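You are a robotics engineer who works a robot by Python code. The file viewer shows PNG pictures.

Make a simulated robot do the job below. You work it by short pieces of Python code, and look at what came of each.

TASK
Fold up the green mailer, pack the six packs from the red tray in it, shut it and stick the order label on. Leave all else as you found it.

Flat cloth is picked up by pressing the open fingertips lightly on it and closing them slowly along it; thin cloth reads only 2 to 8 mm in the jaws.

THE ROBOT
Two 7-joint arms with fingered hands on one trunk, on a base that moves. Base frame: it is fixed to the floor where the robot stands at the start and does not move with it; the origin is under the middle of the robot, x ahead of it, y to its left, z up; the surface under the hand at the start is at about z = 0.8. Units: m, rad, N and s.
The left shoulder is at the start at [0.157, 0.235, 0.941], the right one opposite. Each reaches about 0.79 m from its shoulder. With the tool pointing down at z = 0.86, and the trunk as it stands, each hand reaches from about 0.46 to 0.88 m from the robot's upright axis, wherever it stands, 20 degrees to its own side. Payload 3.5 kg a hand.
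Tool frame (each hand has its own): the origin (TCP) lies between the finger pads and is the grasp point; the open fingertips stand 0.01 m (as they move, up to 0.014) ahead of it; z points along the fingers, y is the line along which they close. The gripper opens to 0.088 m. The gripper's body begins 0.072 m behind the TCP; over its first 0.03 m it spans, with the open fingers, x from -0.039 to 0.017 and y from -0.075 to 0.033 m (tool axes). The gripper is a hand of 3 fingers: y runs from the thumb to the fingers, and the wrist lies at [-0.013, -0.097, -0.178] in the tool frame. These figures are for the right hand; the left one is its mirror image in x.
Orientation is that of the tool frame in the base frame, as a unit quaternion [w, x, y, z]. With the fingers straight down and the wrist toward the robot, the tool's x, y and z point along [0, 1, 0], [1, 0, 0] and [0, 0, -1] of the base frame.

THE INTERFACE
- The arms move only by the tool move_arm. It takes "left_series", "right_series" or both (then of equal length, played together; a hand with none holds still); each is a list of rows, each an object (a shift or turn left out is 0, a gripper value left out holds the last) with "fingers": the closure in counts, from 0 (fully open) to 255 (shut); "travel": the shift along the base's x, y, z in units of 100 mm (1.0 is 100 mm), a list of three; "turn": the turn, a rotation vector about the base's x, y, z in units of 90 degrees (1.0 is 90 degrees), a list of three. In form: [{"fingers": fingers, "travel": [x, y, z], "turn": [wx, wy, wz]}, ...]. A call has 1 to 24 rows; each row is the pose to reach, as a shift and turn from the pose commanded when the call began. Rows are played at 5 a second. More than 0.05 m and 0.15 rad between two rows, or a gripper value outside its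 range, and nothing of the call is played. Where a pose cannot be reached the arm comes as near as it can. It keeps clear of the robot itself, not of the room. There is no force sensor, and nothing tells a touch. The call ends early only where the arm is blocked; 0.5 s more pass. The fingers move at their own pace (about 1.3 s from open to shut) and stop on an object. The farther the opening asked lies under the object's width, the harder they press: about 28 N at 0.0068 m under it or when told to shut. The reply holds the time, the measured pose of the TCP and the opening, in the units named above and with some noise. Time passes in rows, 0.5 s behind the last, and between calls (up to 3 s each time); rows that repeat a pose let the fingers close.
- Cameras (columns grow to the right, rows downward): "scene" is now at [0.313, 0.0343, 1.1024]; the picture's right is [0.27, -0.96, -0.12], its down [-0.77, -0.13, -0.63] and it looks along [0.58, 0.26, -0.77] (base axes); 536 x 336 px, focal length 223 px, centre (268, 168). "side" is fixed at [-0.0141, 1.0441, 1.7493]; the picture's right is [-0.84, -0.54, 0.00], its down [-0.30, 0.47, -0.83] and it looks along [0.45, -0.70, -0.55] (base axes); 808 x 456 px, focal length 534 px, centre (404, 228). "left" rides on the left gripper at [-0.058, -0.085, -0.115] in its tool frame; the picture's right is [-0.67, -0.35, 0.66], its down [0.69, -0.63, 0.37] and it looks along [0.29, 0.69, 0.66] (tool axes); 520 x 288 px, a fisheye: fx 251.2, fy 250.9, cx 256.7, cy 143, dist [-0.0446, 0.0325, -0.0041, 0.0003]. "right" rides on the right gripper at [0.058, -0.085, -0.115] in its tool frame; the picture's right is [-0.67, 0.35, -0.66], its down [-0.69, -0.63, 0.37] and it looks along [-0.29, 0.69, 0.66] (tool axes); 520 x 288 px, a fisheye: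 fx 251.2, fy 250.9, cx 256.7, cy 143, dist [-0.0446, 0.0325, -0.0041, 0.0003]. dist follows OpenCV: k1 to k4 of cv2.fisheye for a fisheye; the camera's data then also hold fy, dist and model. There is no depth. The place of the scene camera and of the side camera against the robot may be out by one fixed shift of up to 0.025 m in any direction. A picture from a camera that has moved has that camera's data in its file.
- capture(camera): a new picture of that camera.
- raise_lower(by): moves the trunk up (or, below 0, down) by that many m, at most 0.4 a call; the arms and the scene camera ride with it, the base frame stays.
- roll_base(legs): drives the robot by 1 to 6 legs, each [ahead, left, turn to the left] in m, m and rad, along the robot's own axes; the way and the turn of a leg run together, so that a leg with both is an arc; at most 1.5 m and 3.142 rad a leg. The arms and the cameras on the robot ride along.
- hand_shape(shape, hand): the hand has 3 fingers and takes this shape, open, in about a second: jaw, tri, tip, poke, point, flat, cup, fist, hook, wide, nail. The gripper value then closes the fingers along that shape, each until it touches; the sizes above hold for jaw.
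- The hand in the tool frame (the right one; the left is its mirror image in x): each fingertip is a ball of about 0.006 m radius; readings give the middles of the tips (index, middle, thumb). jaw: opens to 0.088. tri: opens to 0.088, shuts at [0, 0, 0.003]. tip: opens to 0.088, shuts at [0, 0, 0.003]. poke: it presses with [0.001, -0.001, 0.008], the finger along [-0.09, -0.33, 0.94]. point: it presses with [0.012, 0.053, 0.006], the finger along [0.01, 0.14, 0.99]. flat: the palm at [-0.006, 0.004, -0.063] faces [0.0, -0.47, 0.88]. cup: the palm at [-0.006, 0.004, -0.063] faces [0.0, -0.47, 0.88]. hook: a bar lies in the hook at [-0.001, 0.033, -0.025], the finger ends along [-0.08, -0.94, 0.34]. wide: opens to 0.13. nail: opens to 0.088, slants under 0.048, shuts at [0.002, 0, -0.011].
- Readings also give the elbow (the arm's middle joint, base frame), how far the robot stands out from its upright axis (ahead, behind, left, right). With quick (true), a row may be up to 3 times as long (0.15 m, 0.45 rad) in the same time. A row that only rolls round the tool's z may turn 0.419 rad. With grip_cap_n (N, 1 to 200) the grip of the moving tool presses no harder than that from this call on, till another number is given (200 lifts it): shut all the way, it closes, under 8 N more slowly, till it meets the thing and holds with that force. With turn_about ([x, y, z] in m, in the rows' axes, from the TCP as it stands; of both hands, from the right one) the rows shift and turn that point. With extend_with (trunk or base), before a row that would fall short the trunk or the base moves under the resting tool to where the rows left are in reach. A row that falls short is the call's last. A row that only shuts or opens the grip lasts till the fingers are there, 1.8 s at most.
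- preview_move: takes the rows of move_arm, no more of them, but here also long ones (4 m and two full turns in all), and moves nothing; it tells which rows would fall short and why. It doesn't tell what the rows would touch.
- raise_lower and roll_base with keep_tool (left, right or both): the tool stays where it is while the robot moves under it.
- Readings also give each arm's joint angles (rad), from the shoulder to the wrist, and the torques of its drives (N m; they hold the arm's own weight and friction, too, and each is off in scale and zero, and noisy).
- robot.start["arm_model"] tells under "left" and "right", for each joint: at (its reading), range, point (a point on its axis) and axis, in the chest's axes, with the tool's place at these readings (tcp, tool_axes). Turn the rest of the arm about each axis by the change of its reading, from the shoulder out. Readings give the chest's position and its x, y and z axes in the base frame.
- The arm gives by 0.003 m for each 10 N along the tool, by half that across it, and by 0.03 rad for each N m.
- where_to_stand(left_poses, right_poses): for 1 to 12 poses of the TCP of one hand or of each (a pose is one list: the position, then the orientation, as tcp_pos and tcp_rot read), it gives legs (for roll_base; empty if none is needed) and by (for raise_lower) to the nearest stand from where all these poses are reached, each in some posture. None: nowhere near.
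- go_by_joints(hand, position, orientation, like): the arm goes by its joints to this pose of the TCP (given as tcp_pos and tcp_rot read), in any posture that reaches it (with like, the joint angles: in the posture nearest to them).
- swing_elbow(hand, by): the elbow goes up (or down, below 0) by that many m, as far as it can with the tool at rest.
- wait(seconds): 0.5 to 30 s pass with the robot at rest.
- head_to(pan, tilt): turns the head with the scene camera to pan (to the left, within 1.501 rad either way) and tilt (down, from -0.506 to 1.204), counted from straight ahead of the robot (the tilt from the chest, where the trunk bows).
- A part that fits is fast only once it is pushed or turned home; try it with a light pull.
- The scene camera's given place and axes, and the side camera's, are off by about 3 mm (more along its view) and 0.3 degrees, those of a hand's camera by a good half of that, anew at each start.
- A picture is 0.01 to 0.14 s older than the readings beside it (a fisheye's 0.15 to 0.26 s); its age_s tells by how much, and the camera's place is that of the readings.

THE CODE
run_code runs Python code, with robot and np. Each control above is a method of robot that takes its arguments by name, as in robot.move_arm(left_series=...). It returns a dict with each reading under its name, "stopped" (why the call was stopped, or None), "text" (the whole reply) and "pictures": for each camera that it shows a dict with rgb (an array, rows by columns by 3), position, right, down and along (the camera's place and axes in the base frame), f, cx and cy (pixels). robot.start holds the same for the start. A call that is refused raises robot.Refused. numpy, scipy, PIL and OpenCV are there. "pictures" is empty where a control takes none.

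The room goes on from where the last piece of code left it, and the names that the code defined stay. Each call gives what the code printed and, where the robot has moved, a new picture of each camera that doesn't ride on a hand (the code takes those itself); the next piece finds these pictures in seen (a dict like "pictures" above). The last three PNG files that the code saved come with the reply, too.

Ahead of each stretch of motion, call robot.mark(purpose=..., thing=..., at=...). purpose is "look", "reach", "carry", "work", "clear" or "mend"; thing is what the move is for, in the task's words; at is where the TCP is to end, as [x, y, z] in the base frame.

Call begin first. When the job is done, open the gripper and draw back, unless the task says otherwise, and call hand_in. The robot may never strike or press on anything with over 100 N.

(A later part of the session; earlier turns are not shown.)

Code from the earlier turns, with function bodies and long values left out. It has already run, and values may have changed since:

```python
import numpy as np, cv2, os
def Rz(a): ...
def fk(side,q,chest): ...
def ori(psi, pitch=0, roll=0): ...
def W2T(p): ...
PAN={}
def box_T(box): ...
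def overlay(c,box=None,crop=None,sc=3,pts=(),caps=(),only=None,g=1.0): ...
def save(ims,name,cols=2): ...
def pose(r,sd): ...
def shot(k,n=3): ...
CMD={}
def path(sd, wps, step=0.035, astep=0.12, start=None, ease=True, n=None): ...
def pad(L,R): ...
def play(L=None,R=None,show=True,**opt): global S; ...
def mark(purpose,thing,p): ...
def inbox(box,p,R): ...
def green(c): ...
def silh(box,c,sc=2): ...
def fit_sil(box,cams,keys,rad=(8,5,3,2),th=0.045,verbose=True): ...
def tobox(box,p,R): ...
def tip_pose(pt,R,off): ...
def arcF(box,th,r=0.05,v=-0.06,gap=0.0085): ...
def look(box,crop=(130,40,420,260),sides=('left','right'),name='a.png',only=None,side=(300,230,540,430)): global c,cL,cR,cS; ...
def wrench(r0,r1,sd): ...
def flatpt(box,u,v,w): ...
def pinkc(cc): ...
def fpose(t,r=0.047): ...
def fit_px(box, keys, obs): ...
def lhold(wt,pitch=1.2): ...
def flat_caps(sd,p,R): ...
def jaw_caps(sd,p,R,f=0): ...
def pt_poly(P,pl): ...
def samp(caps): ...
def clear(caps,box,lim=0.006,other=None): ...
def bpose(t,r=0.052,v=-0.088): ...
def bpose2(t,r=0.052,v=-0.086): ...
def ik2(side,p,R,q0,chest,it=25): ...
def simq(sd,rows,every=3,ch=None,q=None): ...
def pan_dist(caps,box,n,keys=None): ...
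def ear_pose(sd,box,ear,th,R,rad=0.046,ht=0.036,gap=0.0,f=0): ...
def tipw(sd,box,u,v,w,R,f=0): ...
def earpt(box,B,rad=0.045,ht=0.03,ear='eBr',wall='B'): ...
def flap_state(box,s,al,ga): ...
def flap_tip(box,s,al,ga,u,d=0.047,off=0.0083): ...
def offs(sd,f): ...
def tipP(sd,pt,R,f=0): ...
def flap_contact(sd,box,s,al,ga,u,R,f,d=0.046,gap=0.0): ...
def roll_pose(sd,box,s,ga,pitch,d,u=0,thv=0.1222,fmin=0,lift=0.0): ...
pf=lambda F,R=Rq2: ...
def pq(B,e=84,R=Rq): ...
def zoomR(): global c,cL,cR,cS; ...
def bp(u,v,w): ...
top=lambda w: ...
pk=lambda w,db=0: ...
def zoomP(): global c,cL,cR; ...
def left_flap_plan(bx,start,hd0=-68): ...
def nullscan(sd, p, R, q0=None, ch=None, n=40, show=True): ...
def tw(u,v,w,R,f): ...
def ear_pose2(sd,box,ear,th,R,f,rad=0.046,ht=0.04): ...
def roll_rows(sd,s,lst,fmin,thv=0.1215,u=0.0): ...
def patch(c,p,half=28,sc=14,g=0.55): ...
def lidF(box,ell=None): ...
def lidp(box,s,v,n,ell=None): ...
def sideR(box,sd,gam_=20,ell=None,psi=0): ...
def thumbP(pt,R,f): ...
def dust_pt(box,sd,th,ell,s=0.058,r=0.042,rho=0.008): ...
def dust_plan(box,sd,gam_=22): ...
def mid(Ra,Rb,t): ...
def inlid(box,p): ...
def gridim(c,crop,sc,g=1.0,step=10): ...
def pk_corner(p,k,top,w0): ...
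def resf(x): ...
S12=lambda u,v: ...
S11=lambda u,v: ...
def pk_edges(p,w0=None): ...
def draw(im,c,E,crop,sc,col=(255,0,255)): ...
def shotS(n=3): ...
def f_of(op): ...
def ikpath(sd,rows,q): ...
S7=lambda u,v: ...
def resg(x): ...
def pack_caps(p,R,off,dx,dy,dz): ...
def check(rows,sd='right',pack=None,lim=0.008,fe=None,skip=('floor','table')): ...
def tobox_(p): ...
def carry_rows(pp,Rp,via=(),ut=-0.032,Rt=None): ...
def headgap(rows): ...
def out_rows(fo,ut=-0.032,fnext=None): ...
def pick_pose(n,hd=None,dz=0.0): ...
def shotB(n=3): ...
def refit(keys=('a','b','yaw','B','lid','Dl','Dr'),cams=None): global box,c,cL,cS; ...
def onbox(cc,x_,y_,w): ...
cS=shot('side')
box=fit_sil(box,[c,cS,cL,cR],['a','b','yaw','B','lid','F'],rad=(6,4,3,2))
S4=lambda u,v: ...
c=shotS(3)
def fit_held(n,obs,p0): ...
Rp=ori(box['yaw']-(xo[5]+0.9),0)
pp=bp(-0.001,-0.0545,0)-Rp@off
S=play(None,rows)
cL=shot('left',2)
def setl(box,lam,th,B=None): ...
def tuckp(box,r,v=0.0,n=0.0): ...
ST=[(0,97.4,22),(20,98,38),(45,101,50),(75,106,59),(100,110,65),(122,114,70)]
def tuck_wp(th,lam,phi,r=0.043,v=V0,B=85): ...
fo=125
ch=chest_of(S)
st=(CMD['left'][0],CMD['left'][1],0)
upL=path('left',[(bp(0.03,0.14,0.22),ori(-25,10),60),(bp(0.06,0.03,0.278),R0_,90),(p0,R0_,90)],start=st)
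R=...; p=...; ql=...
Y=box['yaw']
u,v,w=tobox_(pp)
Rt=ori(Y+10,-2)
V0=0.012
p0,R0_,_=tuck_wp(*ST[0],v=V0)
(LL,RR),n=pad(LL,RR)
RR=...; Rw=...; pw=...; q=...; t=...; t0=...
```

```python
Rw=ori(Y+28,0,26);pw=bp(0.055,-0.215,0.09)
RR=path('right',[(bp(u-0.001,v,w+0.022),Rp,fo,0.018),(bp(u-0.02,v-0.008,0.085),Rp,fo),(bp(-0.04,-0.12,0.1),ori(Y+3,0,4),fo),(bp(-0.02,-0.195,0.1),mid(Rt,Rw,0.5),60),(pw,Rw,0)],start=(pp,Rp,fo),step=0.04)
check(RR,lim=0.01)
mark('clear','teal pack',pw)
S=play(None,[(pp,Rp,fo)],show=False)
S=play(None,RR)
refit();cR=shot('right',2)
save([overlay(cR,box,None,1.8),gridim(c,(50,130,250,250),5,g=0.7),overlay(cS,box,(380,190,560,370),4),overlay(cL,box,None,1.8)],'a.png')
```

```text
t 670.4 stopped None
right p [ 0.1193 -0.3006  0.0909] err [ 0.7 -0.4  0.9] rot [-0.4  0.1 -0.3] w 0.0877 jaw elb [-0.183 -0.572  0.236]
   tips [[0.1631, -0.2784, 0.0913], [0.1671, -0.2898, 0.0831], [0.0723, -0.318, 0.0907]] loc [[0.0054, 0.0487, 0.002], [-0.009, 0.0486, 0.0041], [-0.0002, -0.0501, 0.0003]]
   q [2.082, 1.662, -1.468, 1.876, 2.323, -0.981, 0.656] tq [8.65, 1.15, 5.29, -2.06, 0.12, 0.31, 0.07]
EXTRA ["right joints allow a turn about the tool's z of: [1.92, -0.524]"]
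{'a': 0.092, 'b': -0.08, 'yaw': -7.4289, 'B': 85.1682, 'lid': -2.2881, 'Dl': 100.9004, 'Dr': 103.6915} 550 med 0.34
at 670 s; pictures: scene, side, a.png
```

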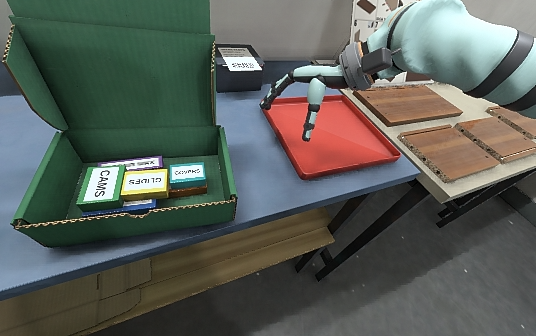

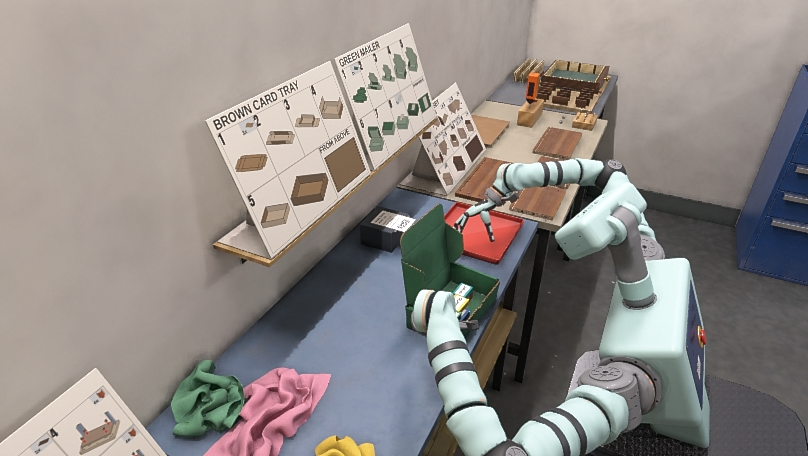

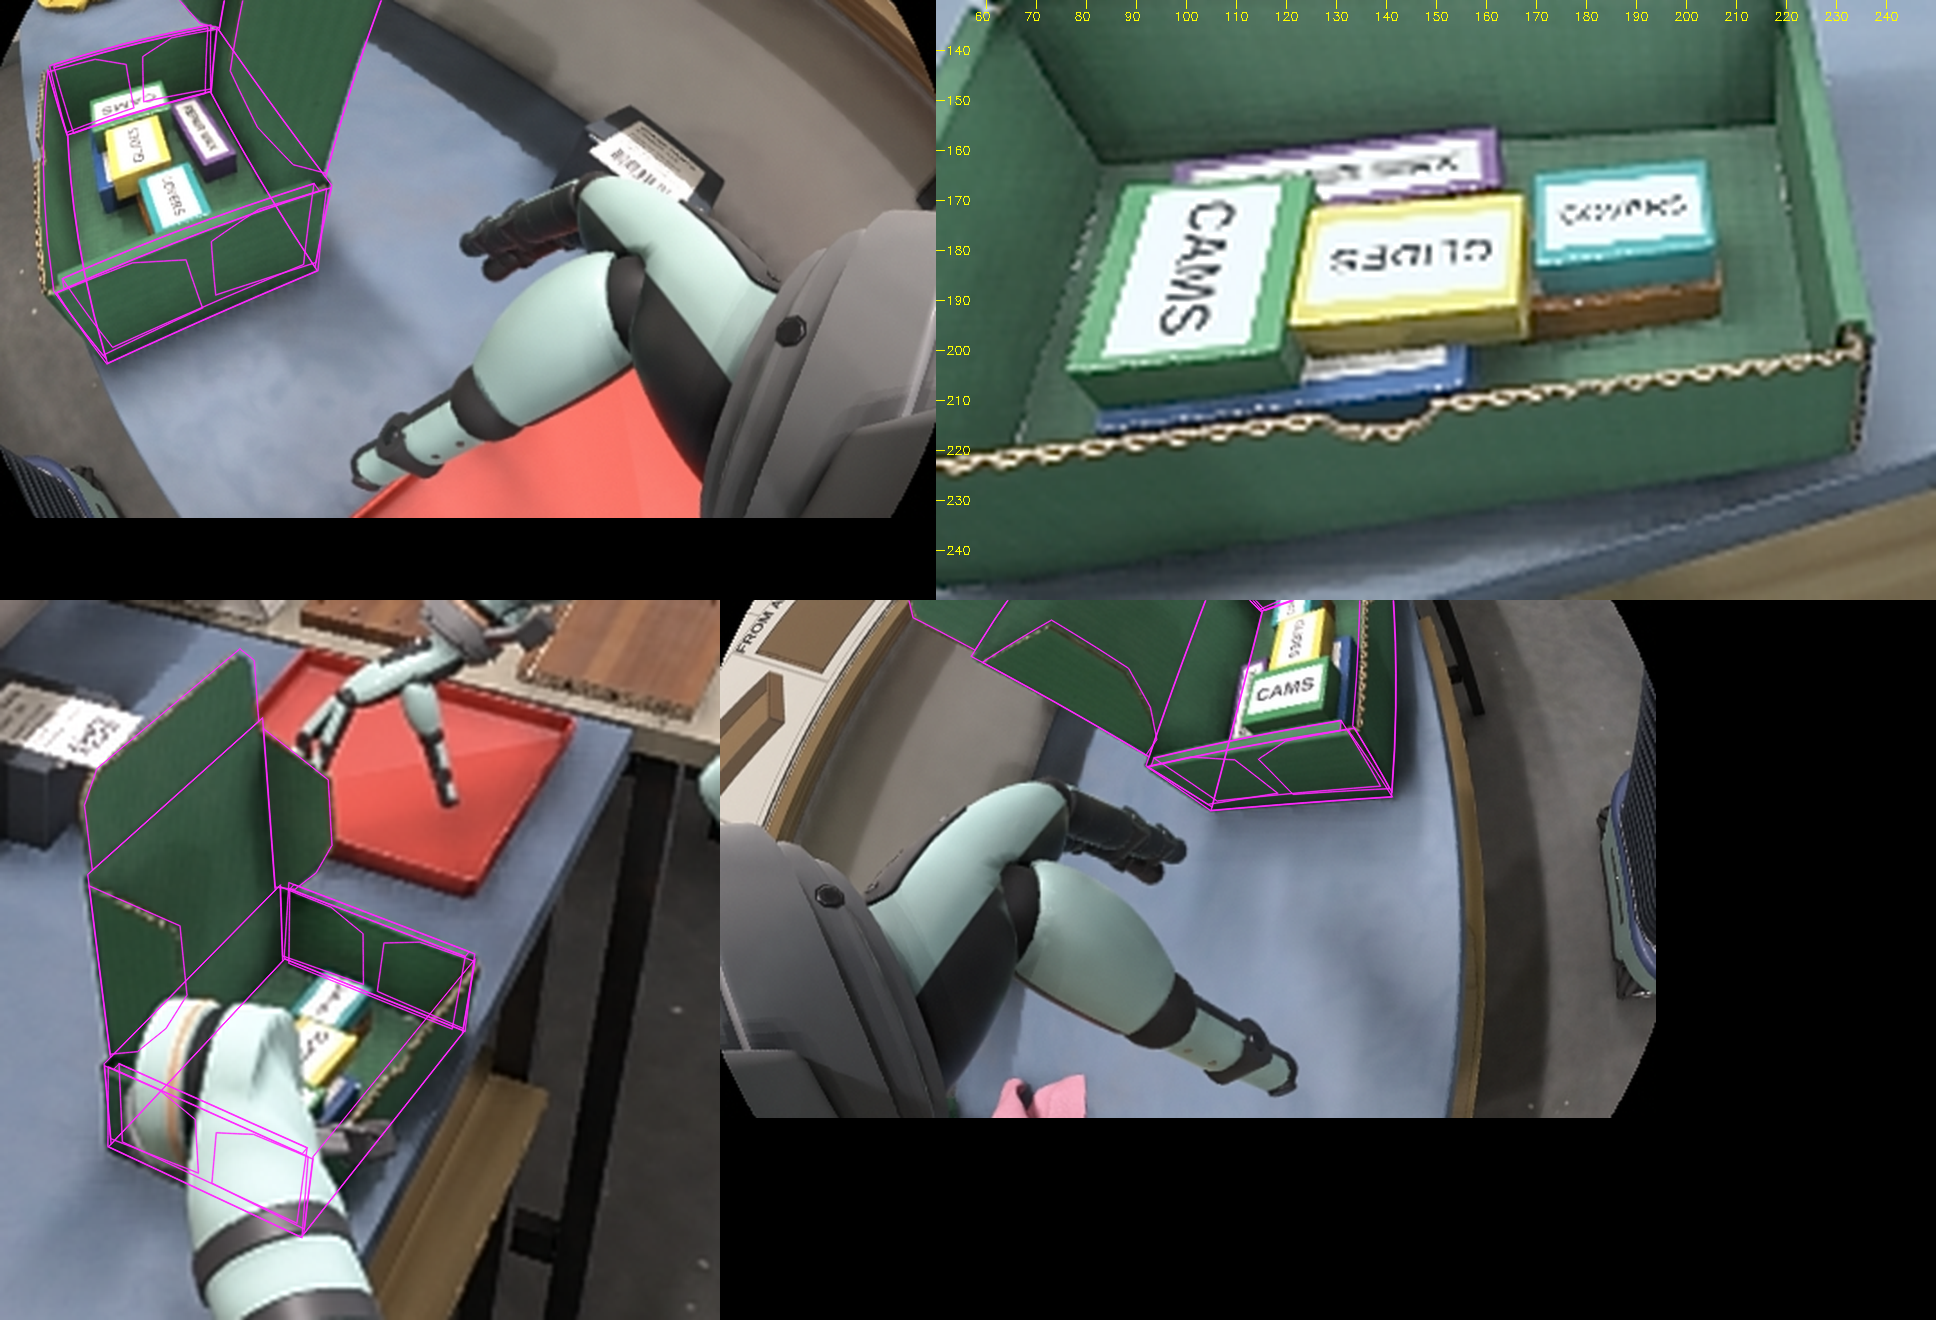

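```python
Y=box['yaw'];V0=0.012
ST=[(0,97.1,22),(20,98,38),(45,101,50),(75,106,59),(100,110,65),(122,114,70)]
p0,R0_,_=tuck_wp(*ST[0],v=V0)
LL=path('left',[(bp(0.0,0.17,0.2),ori(-35,6),40),(bp(0.045,0.06,0.275),ori(Y-5,17),90),(bp(0.078,V0,0.28),R0_,90,0.025),(p0,R0_,90,0.02)],step=0.04)
check(LL,'left',lim=0.012)
mark('reach','tuck flap of the lid',p0)
S=play(LL,None,grip_cap_n=14)
cL=shot('left',3);cS=shot('side');c=shotB();cR=shot('right',2)
save([overlay(cL,box,None,1.8),overlay(cS,box,(380,170,560,350),4),overlay(c,box,(0,0,300,280),2.5)],'a.png')
```

```text
t 673.3 stopped None
left p [ 0.1915 -0.0816  0.2465] err [ 1.7 -0.9  0.6] rot [-0. -0.  0.] w 0.0576 jaw elb [-0.044  0.213  0.284]
   tips [[0.2231, -0.0909, 0.256], [0.2247, -0.0777, 0.2566], [0.1606, -0.0774, 0.2302]] loc [[-0.0052, 0.0337, 0.0034], [0.0081, 0.0338, 0.0028], [0.0001, -0.035, 0.0034]]
   q [2.337, 0.817, -1.148, 1.576, 1.583, -1.768, 1.698] tq [13.3, 3.54, 4.95, -1.53, -0.41, 0.06, 0.04]
EXTRA ["left joints allow a turn about the tool's z of: [1.92, -1.571]"]
at 673 s; pictures: scene, side, a.png
```

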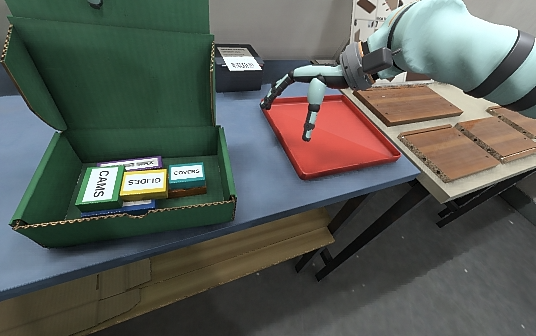

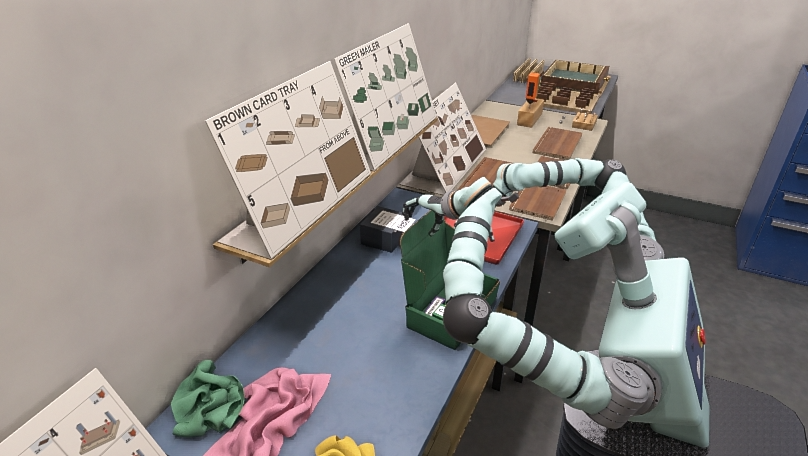

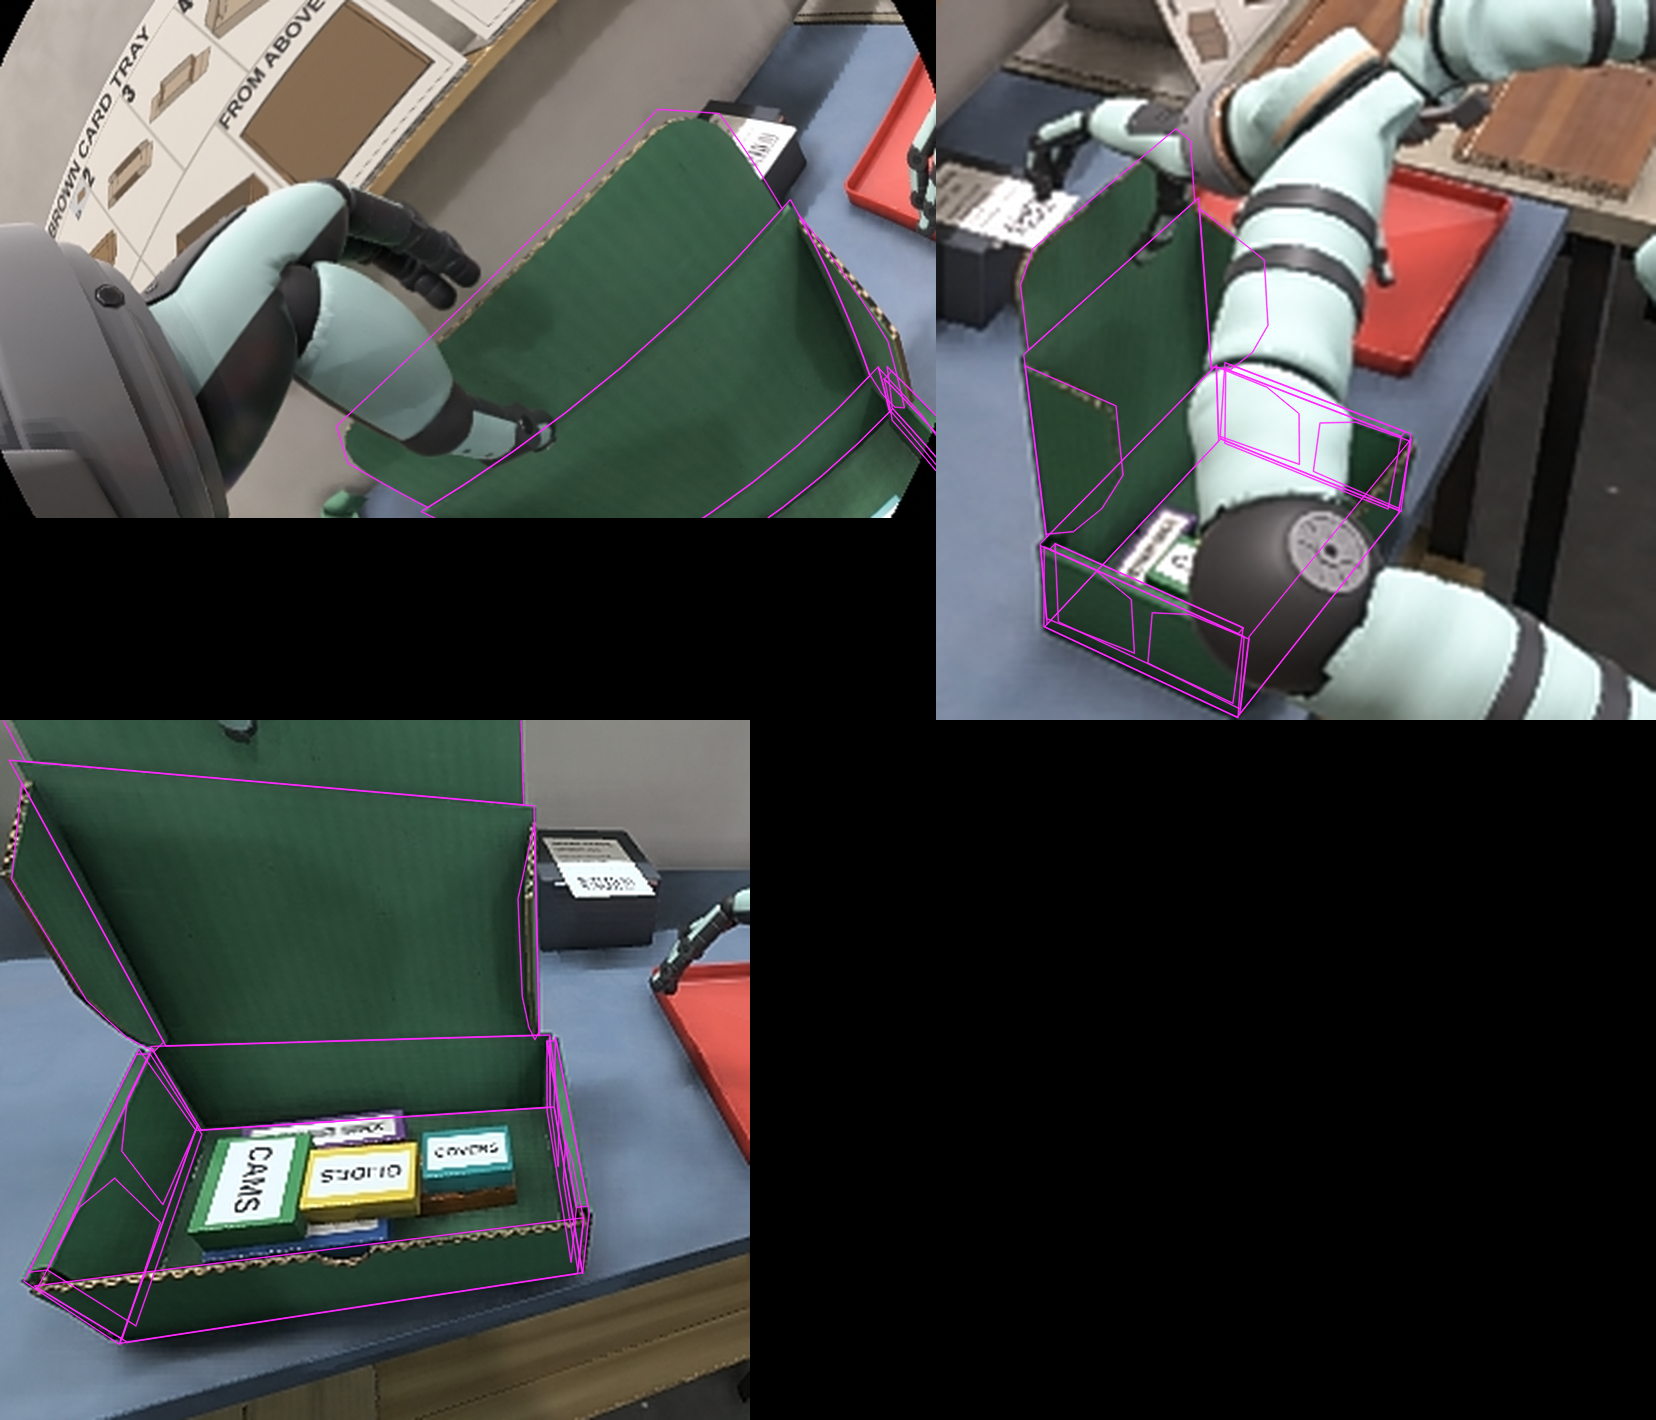

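```python
PAN['tuck']['poly']=np.array([[0.27,-0.098,0],[0.311,-0.098,0],[0.3225,-0.093,0],[0.3275,-0.081,0],[0.3275,0.081,0],[0.3225,0.093,0],[0.311,0.098,0],[0.27,0.098,0]])
RP=0.040
p0,R0_,_=tuck_wp(*ST[0],r=RP,v=V0)
S=play([(p0,R0_,90),(p0,R0_,255)],None)
wp=[tuck_wp(*s_,r=RP,v=V0)[:2]+(255,0.008) for s_ in ST[1:3]]
mark('work','tuck flap of the lid',wp[-1][0])
S0=S;S=play(path('left',wp,astep=0.09),None)
def tlook(bb,keys=('a','b','yaw','B','lid','tuck')):
    global c,cS,cL,cR
    cL=shot('left',3);cS=shot('side');c=shotB();cR=shot('right',2)
    bb=fit_sil(bb,[c,cS,cL,cR],list(keys),rad=(8,5,3,2));print('lam',round(180-bb['B']-bb['lid'],1))
    save([overlay(cL,bb,None,1.8),overlay(cS,bb,(380,170,560,350),4),overlay(c,bb,(0,0,300,280),2.5),overlay(cR,bb,(0,0,300,220),3.2)],'a.png');return bb
b=tlook(setl(box,101,45))
```

```text
t 676.9 stopped None
left p [ 0.19   -0.0795  0.2424] err [ 0.6  1.1 -0.5] rot [ 0.   0.3 -0.1] w 0.0011 jaw elb [-0.046  0.215  0.283]
   tips [[0.1925, -0.0818, 0.2403], [0.1955, -0.0714, 0.2418], [0.1821, -0.0785, 0.2368]] loc [[-0.002, 0.0018, 0.003], [0.0087, 0.0038, 0.0022], [-0.0001, -0.0095, 0.0022]]
   q [2.332, 0.82, -1.15, 1.585, 1.585, -1.768, 1.705] tq [14.65, 3.77, 5.59, -1.5, -0.8, 0.05, 0.09]
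EXTRA ["left joints allow a turn about the tool's z of: [2.094, -1.571]"]
t 678.9 stopped None
left p [ 0.1689 -0.0785  0.238 ] err [-1.2 -0.5  3.2] rot [-0.1  0.1 -0.1] w 0.0016 jaw elb [-0.042  0.245  0.251]
   tips [[0.1728, -0.081, 0.2383], [0.1741, -0.0704, 0.2395], [0.1641, -0.0784, 0.2303]] loc [[-0.0019, 0.0029, 0.003], [0.0087, 0.0038, 0.0022], [-0.0005, -0.009, 0.0013]]
   q [2.203, 0.908, -1.208, 2.012, 1.002, -1.815, 2.063] tq [8.96, 2.38, 2.89, -1.26, 0.43, 0.13, -0.03]
EXTRA ["left joints allow a turn about the tool's z of: [5.411, -0.698]"]
{'a': 0.1138, 'b': -0.0823, 'yaw': -7.8832, 'B': 86.1047, 'lid': 5.4787, 'tuck': 26.7628} 537 med 0.51
lam 88.4
at 679 s; pictures: scene, side, a.png
```

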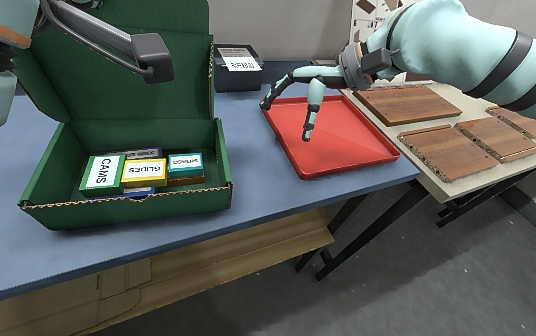

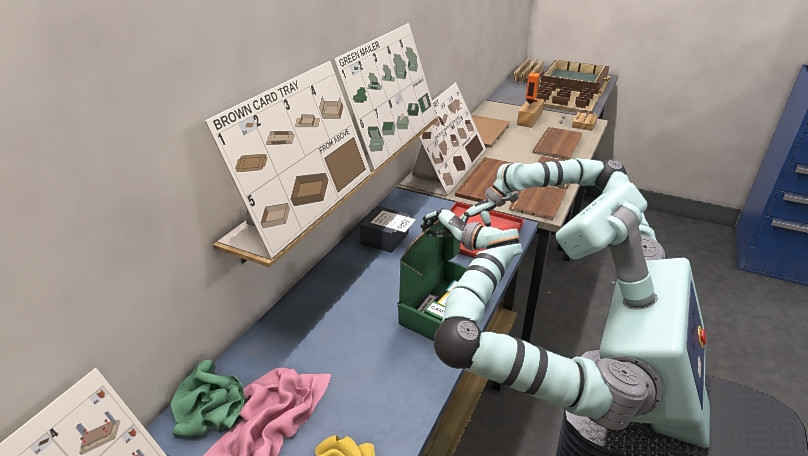

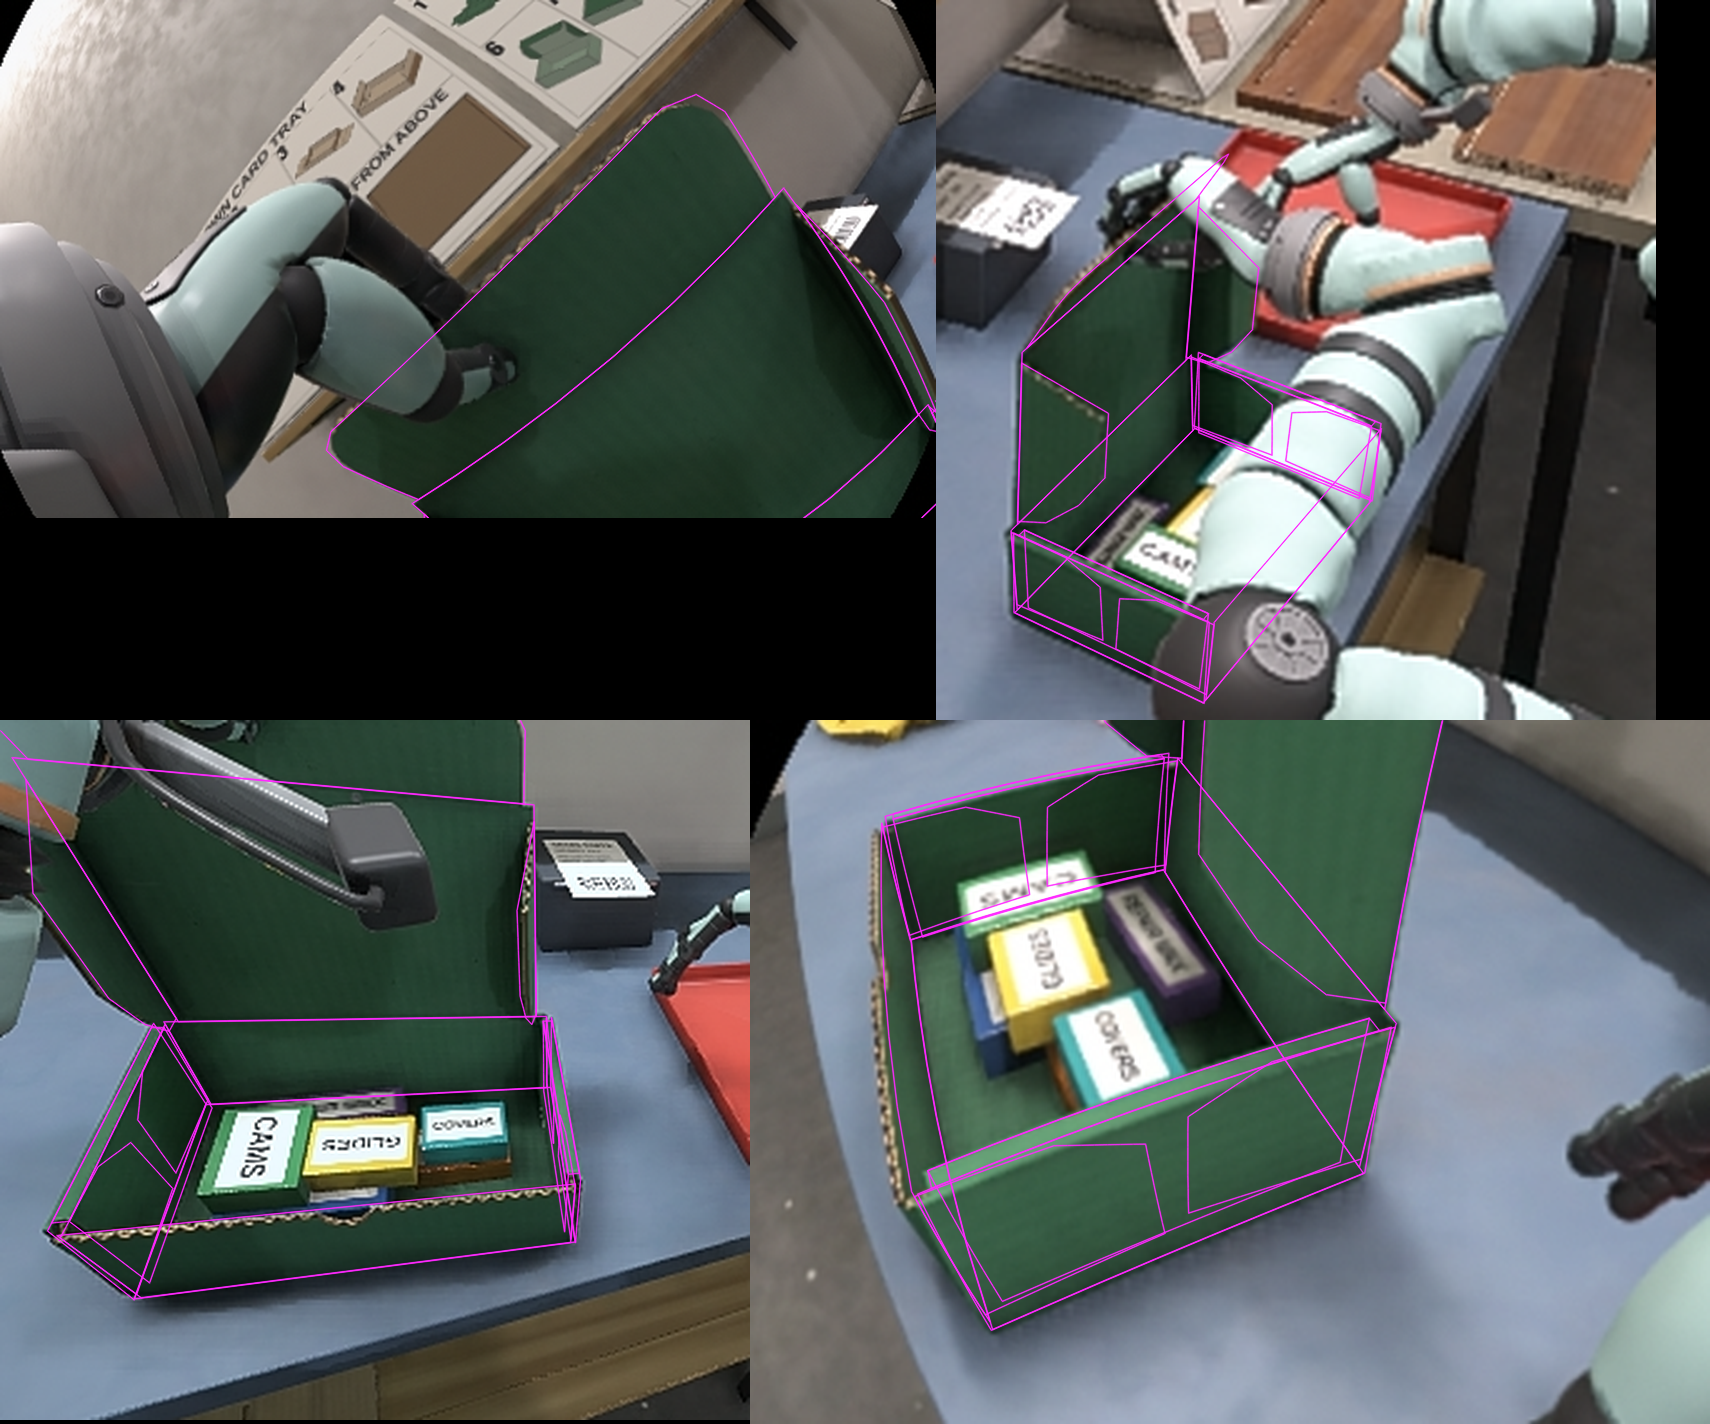

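```python
b=tlook(b);box=b;Y=box['yaw']
pc,Rc=pose(S,'left');T=box_T(box)['tuck'];x=T[:3,:3].T@(pc+Rc@np.array([0,-0.003,0.002])-T[:3,3]);print(np.round(x-[0.27,0,0],4),wrench(S0,S,'left'))
for s_ in [(27,88.4,50),(50,96,55),(80,104,62),(102,109,66),(120,113,70)]:
    p,R,bb=tuck_wp(*s_,r=RP,v=x[1],B=86);print(s_,np.round(p,4))
print(np.round(CMD['left'][0],4),np.round(pc,4))
```

```text
{'a': 0.1138, 'b': -0.0825, 'yaw': -8.0683, 'B': 85.9264, 'lid': 5.9383, 'tuck': 26.4888} 538 med 0.52
lam 88.1
[ 0.0365  0.0116 -0.0014] [-2.7  0.4  8.8]
(27, 88.4, 50) [ 0.1646 -0.0779  0.2392]
(50, 96, 55) [ 0.1735 -0.0792  0.2322]
(80, 104, 62) [ 0.1827 -0.0805  0.2163]
(102, 109, 66) [ 0.1905 -0.0816  0.2014]
(120, 113, 70) [ 0.1989 -0.0828  0.1881]
[ 0.1701 -0.078   0.2348] [ 0.1689 -0.0785  0.238 ]
at 679 s; pictures: a.png
```

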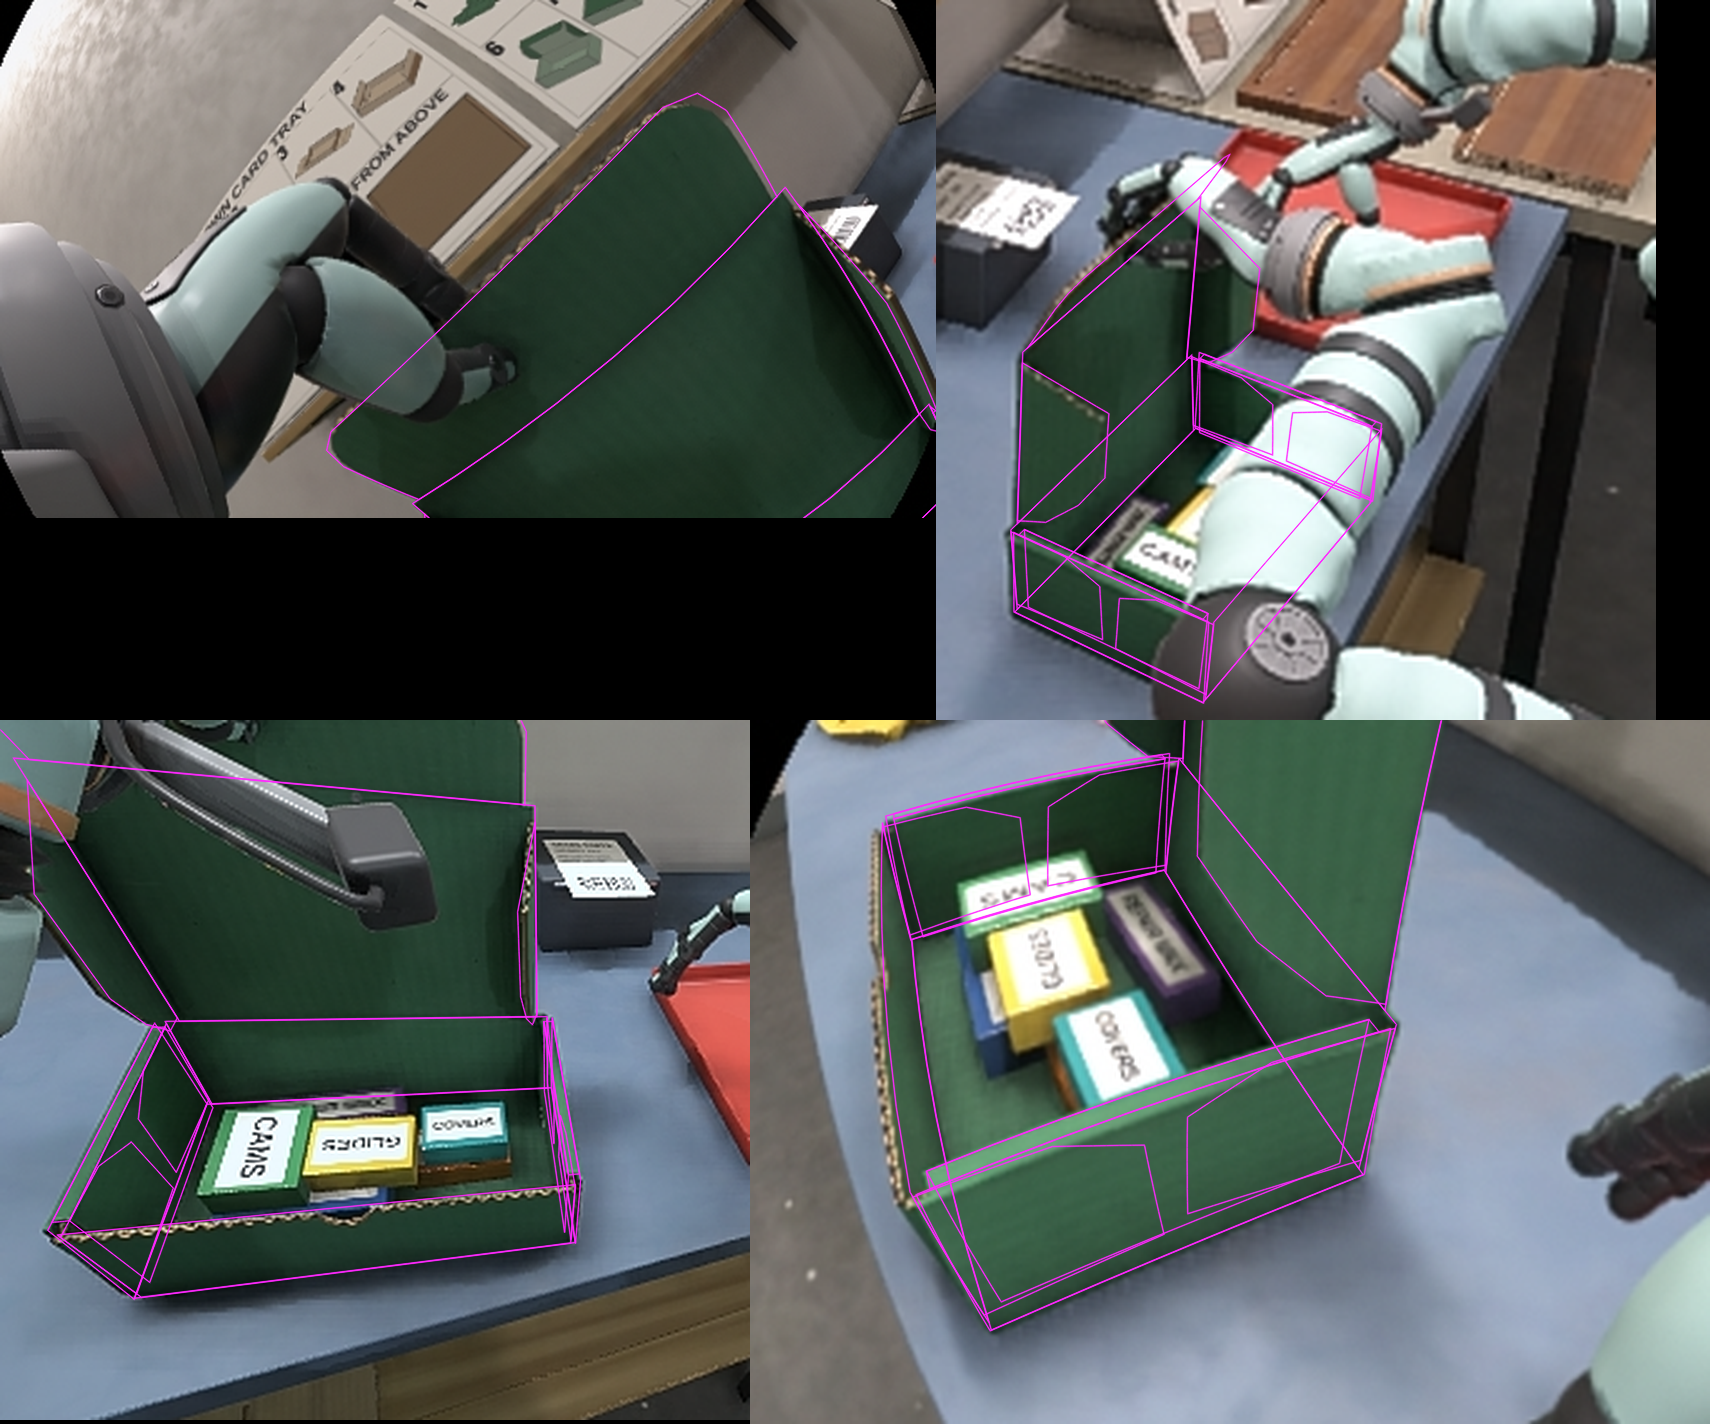

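```python
RP=0.037;V0=0.0125
wp=[]
for s_ in [(40,92,58),(60,98,62),(82,103,65)]:
    p,R,bb=tuck_wp(*s_,r=RP,v=V0,B=86);wp.append((p-[0,0,0.002],R,255,0.006))
mark('work','tuck flap of the lid',wp[-1][0])
S=play(path('left',wp,astep=0.08),None);print(wrench(S0,S,'left'))
b=tlook(setl(box,103,80))
pc,Rc=pose(S,'left');T=box_T(b)['tuck'];x=T[:3,:3].T@(pc+Rc@np.array([0,-0.003,0.002])-T[:3,3]);print(np.round(x-[0.27,0,0],4))
```

```text
t 680.7 stopped None
left p [ 0.1798 -0.0793  0.2168] err [-2.7  0.3  5.1] rot [-0.2 -0.6 -0.1] w 0.0021 jaw elb [-0.027  0.25   0.212]
   tips [[0.1845, -0.0842, 0.2189], [0.186, -0.0699, 0.2208], [0.1787, -0.0794, 0.211]] loc [[-0.0042, 0.0041, 0.004], [0.0102, 0.0056, 0.0027], [-0.0003, -0.0057, 0.0014]]
   q [2.082, 0.892, -1.319, 2.072, 0.55, -1.822, 2.208] tq [8.04, 2.77, 2.08, -1.01, 1.08, 0.39, -0.07]
EXTRA ["left joints allow a turn about the tool's z of: [1.571, -1.571]"]
[ 0.5 -2.2 10.8]
{'a': 0.1139, 'b': -0.0827, 'yaw': -8.1511, 'B': 86.5905, 'lid': -7.8112, 'tuck': 77.355} 505 med 0.34
lam 101.2
[0.0372 0.0128 0.001 ]
at 681 s; pictures: scene, side, a.png
```

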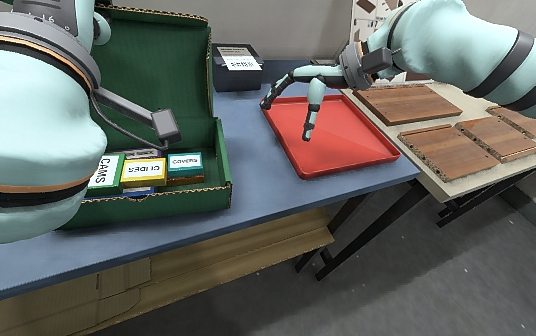

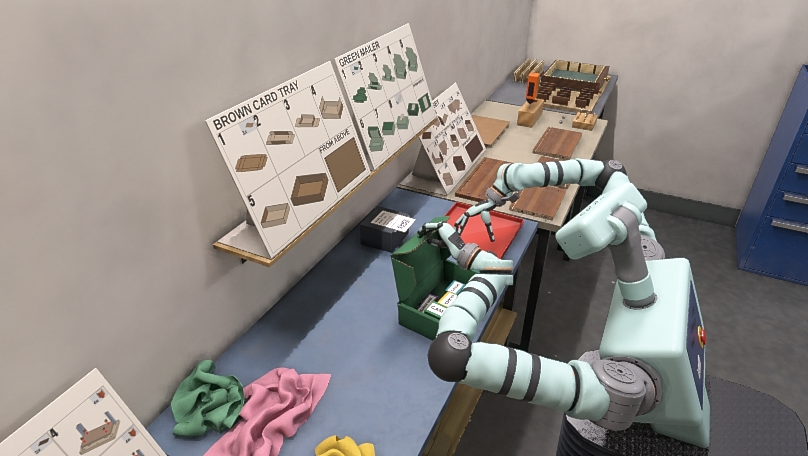

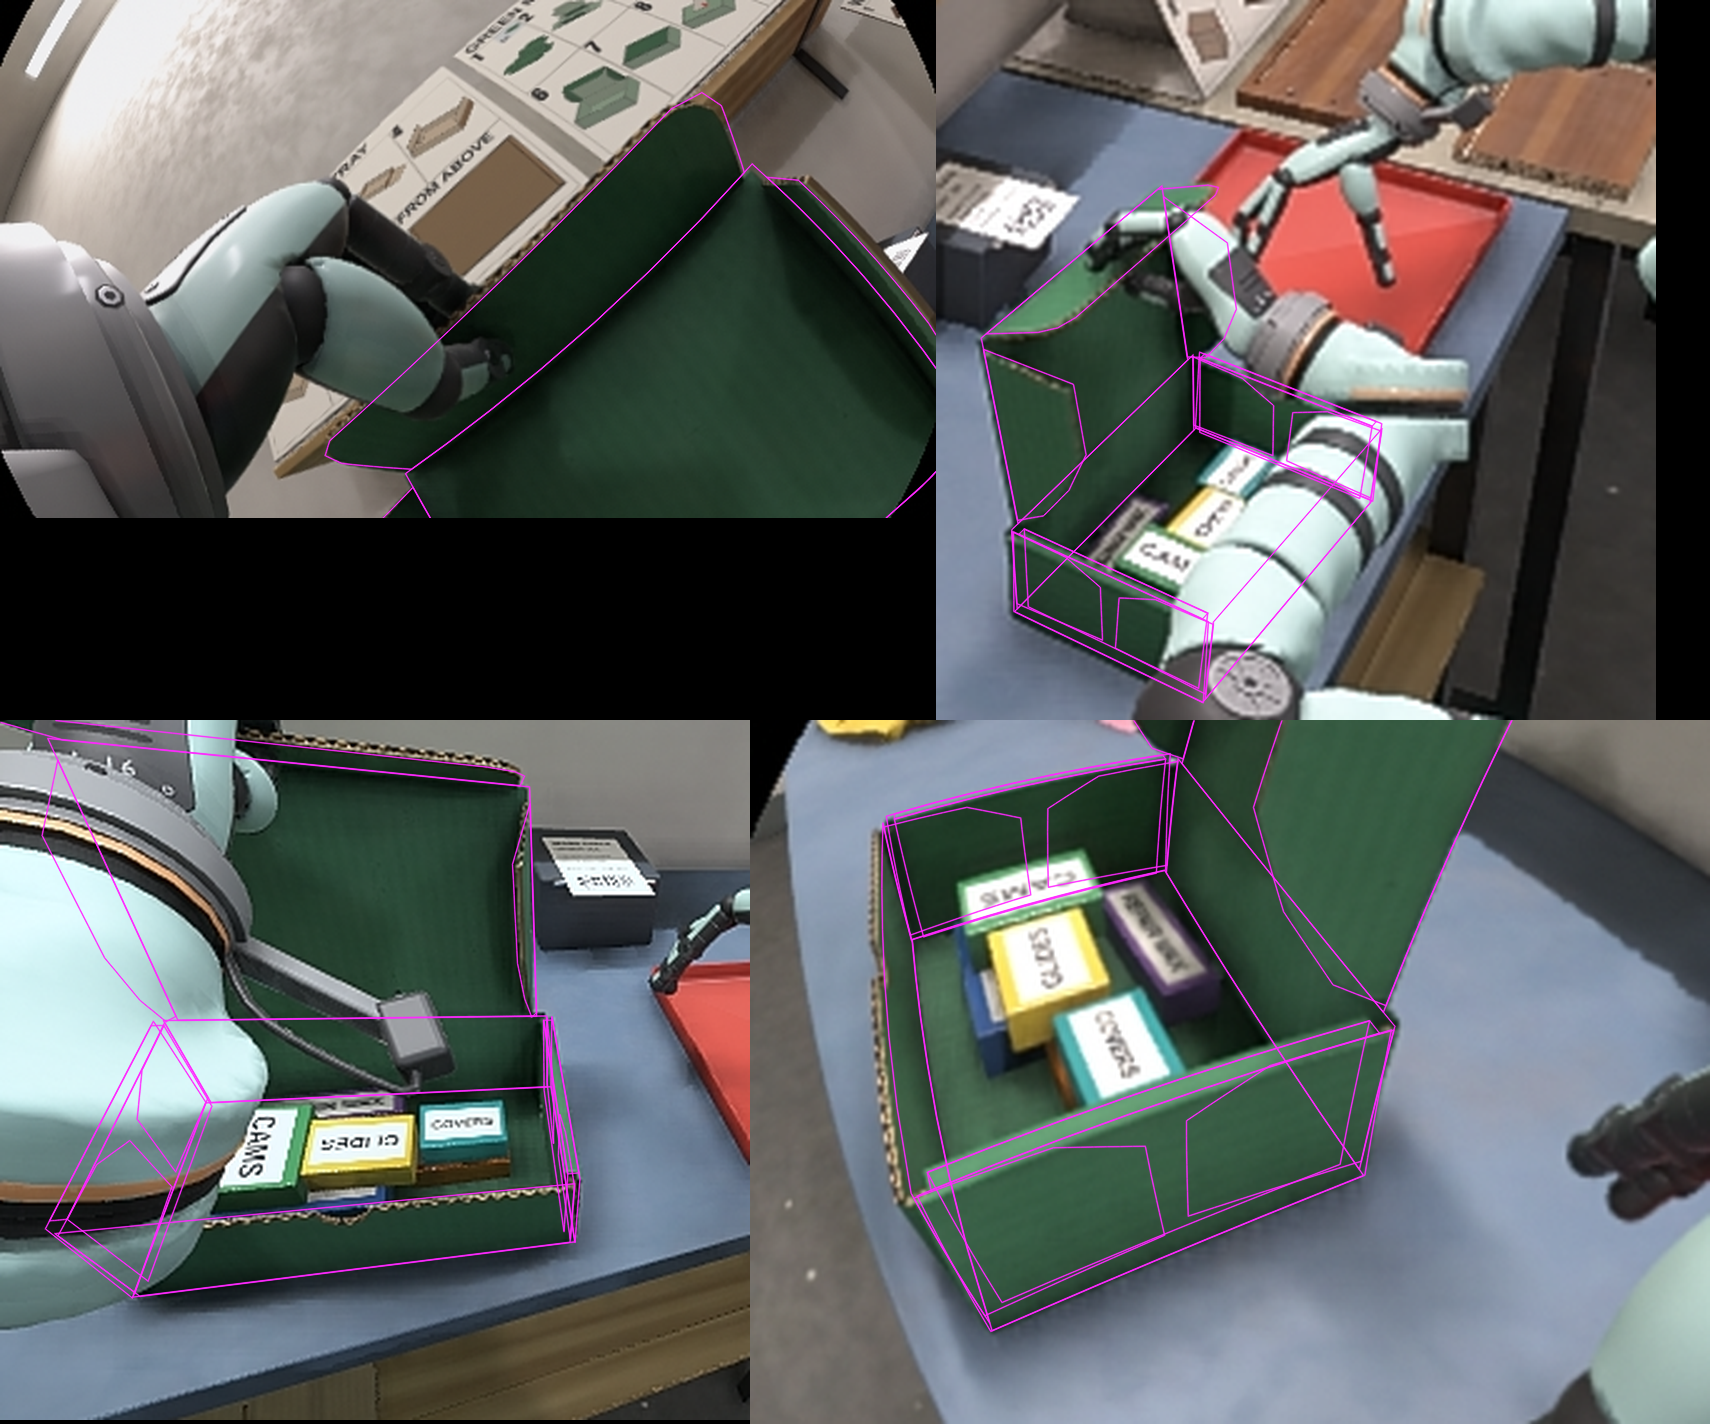

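```python
box=b;wp=[]
for s_ in [(100,107,69),(122,112,74)]:
    p,R,bb=tuck_wp(*s_,r=RP,v=V0,B=86);wp.append((p+[0.002,0,-0.004],R,255,0.006));print(clear(jaw_caps('left',p+[0,0,-0.004],R,245),bb,0.012))
mark('work','tuck flap of the lid',wp[-1][0])
S=play(path('left',wp,astep=0.08),None);print(wrench(S0,S,'left'))
b=tlook(setl(box,111,118),keys=('a','b','yaw','B','lid','tuck','Dl','Dr'))
pc,Rc=pose(S,'left');T=box_T(b)['tuck'];x=T[:3,:3].T@(pc+Rc@np.array([0,-0.003,0.002])-T[:3,3]);print(np.round(x-[0.27,0,0],4))
```

```text
i2-tuck:-3 m2-tuck:-4 th2-tuck:4
i2-tuck:-4 m2-tuck:-4 th2-tuck:3
t 682.6 stopped None
left p [ 0.1999 -0.0822  0.1892] err [-2.2  0.2  6. ] rot [ 0.1 -0.9 -0. ] w 0.0008 jaw elb [-0.024  0.243  0.186]
   tips [[0.2048, -0.087, 0.1933], [0.2061, -0.0719, 0.1933], [0.1989, -0.0811, 0.1824]] loc [[-0.004, 0.0054, 0.0043], [0.0111, 0.0052, 0.0035], [0.0009, -0.0069, 0.0007]]
   q [2.002, 0.841, -1.436, 1.986, 0.239, -1.808, 2.328] tq [4.75, 2.14, -1.15, 0.17, 2.71, 1.42, -0.13]
EXTRA ["left joints allow a turn about the tool's z of: [1.92, -1.745]"]
[ 4.8 -4.2 17.9]
{'a': 0.1144, 'b': -0.083, 'yaw': -8.0945, 'B': 85.0902, 'lid': -16.4463, 'tuck': 118.5981, 'Dl': 98.6174, 'Dr': 103.0141} 511 med 0.35
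lam 111.4
[0.0393 0.0128 0.0016]
at 683 s; pictures: scene, side, a.png
```

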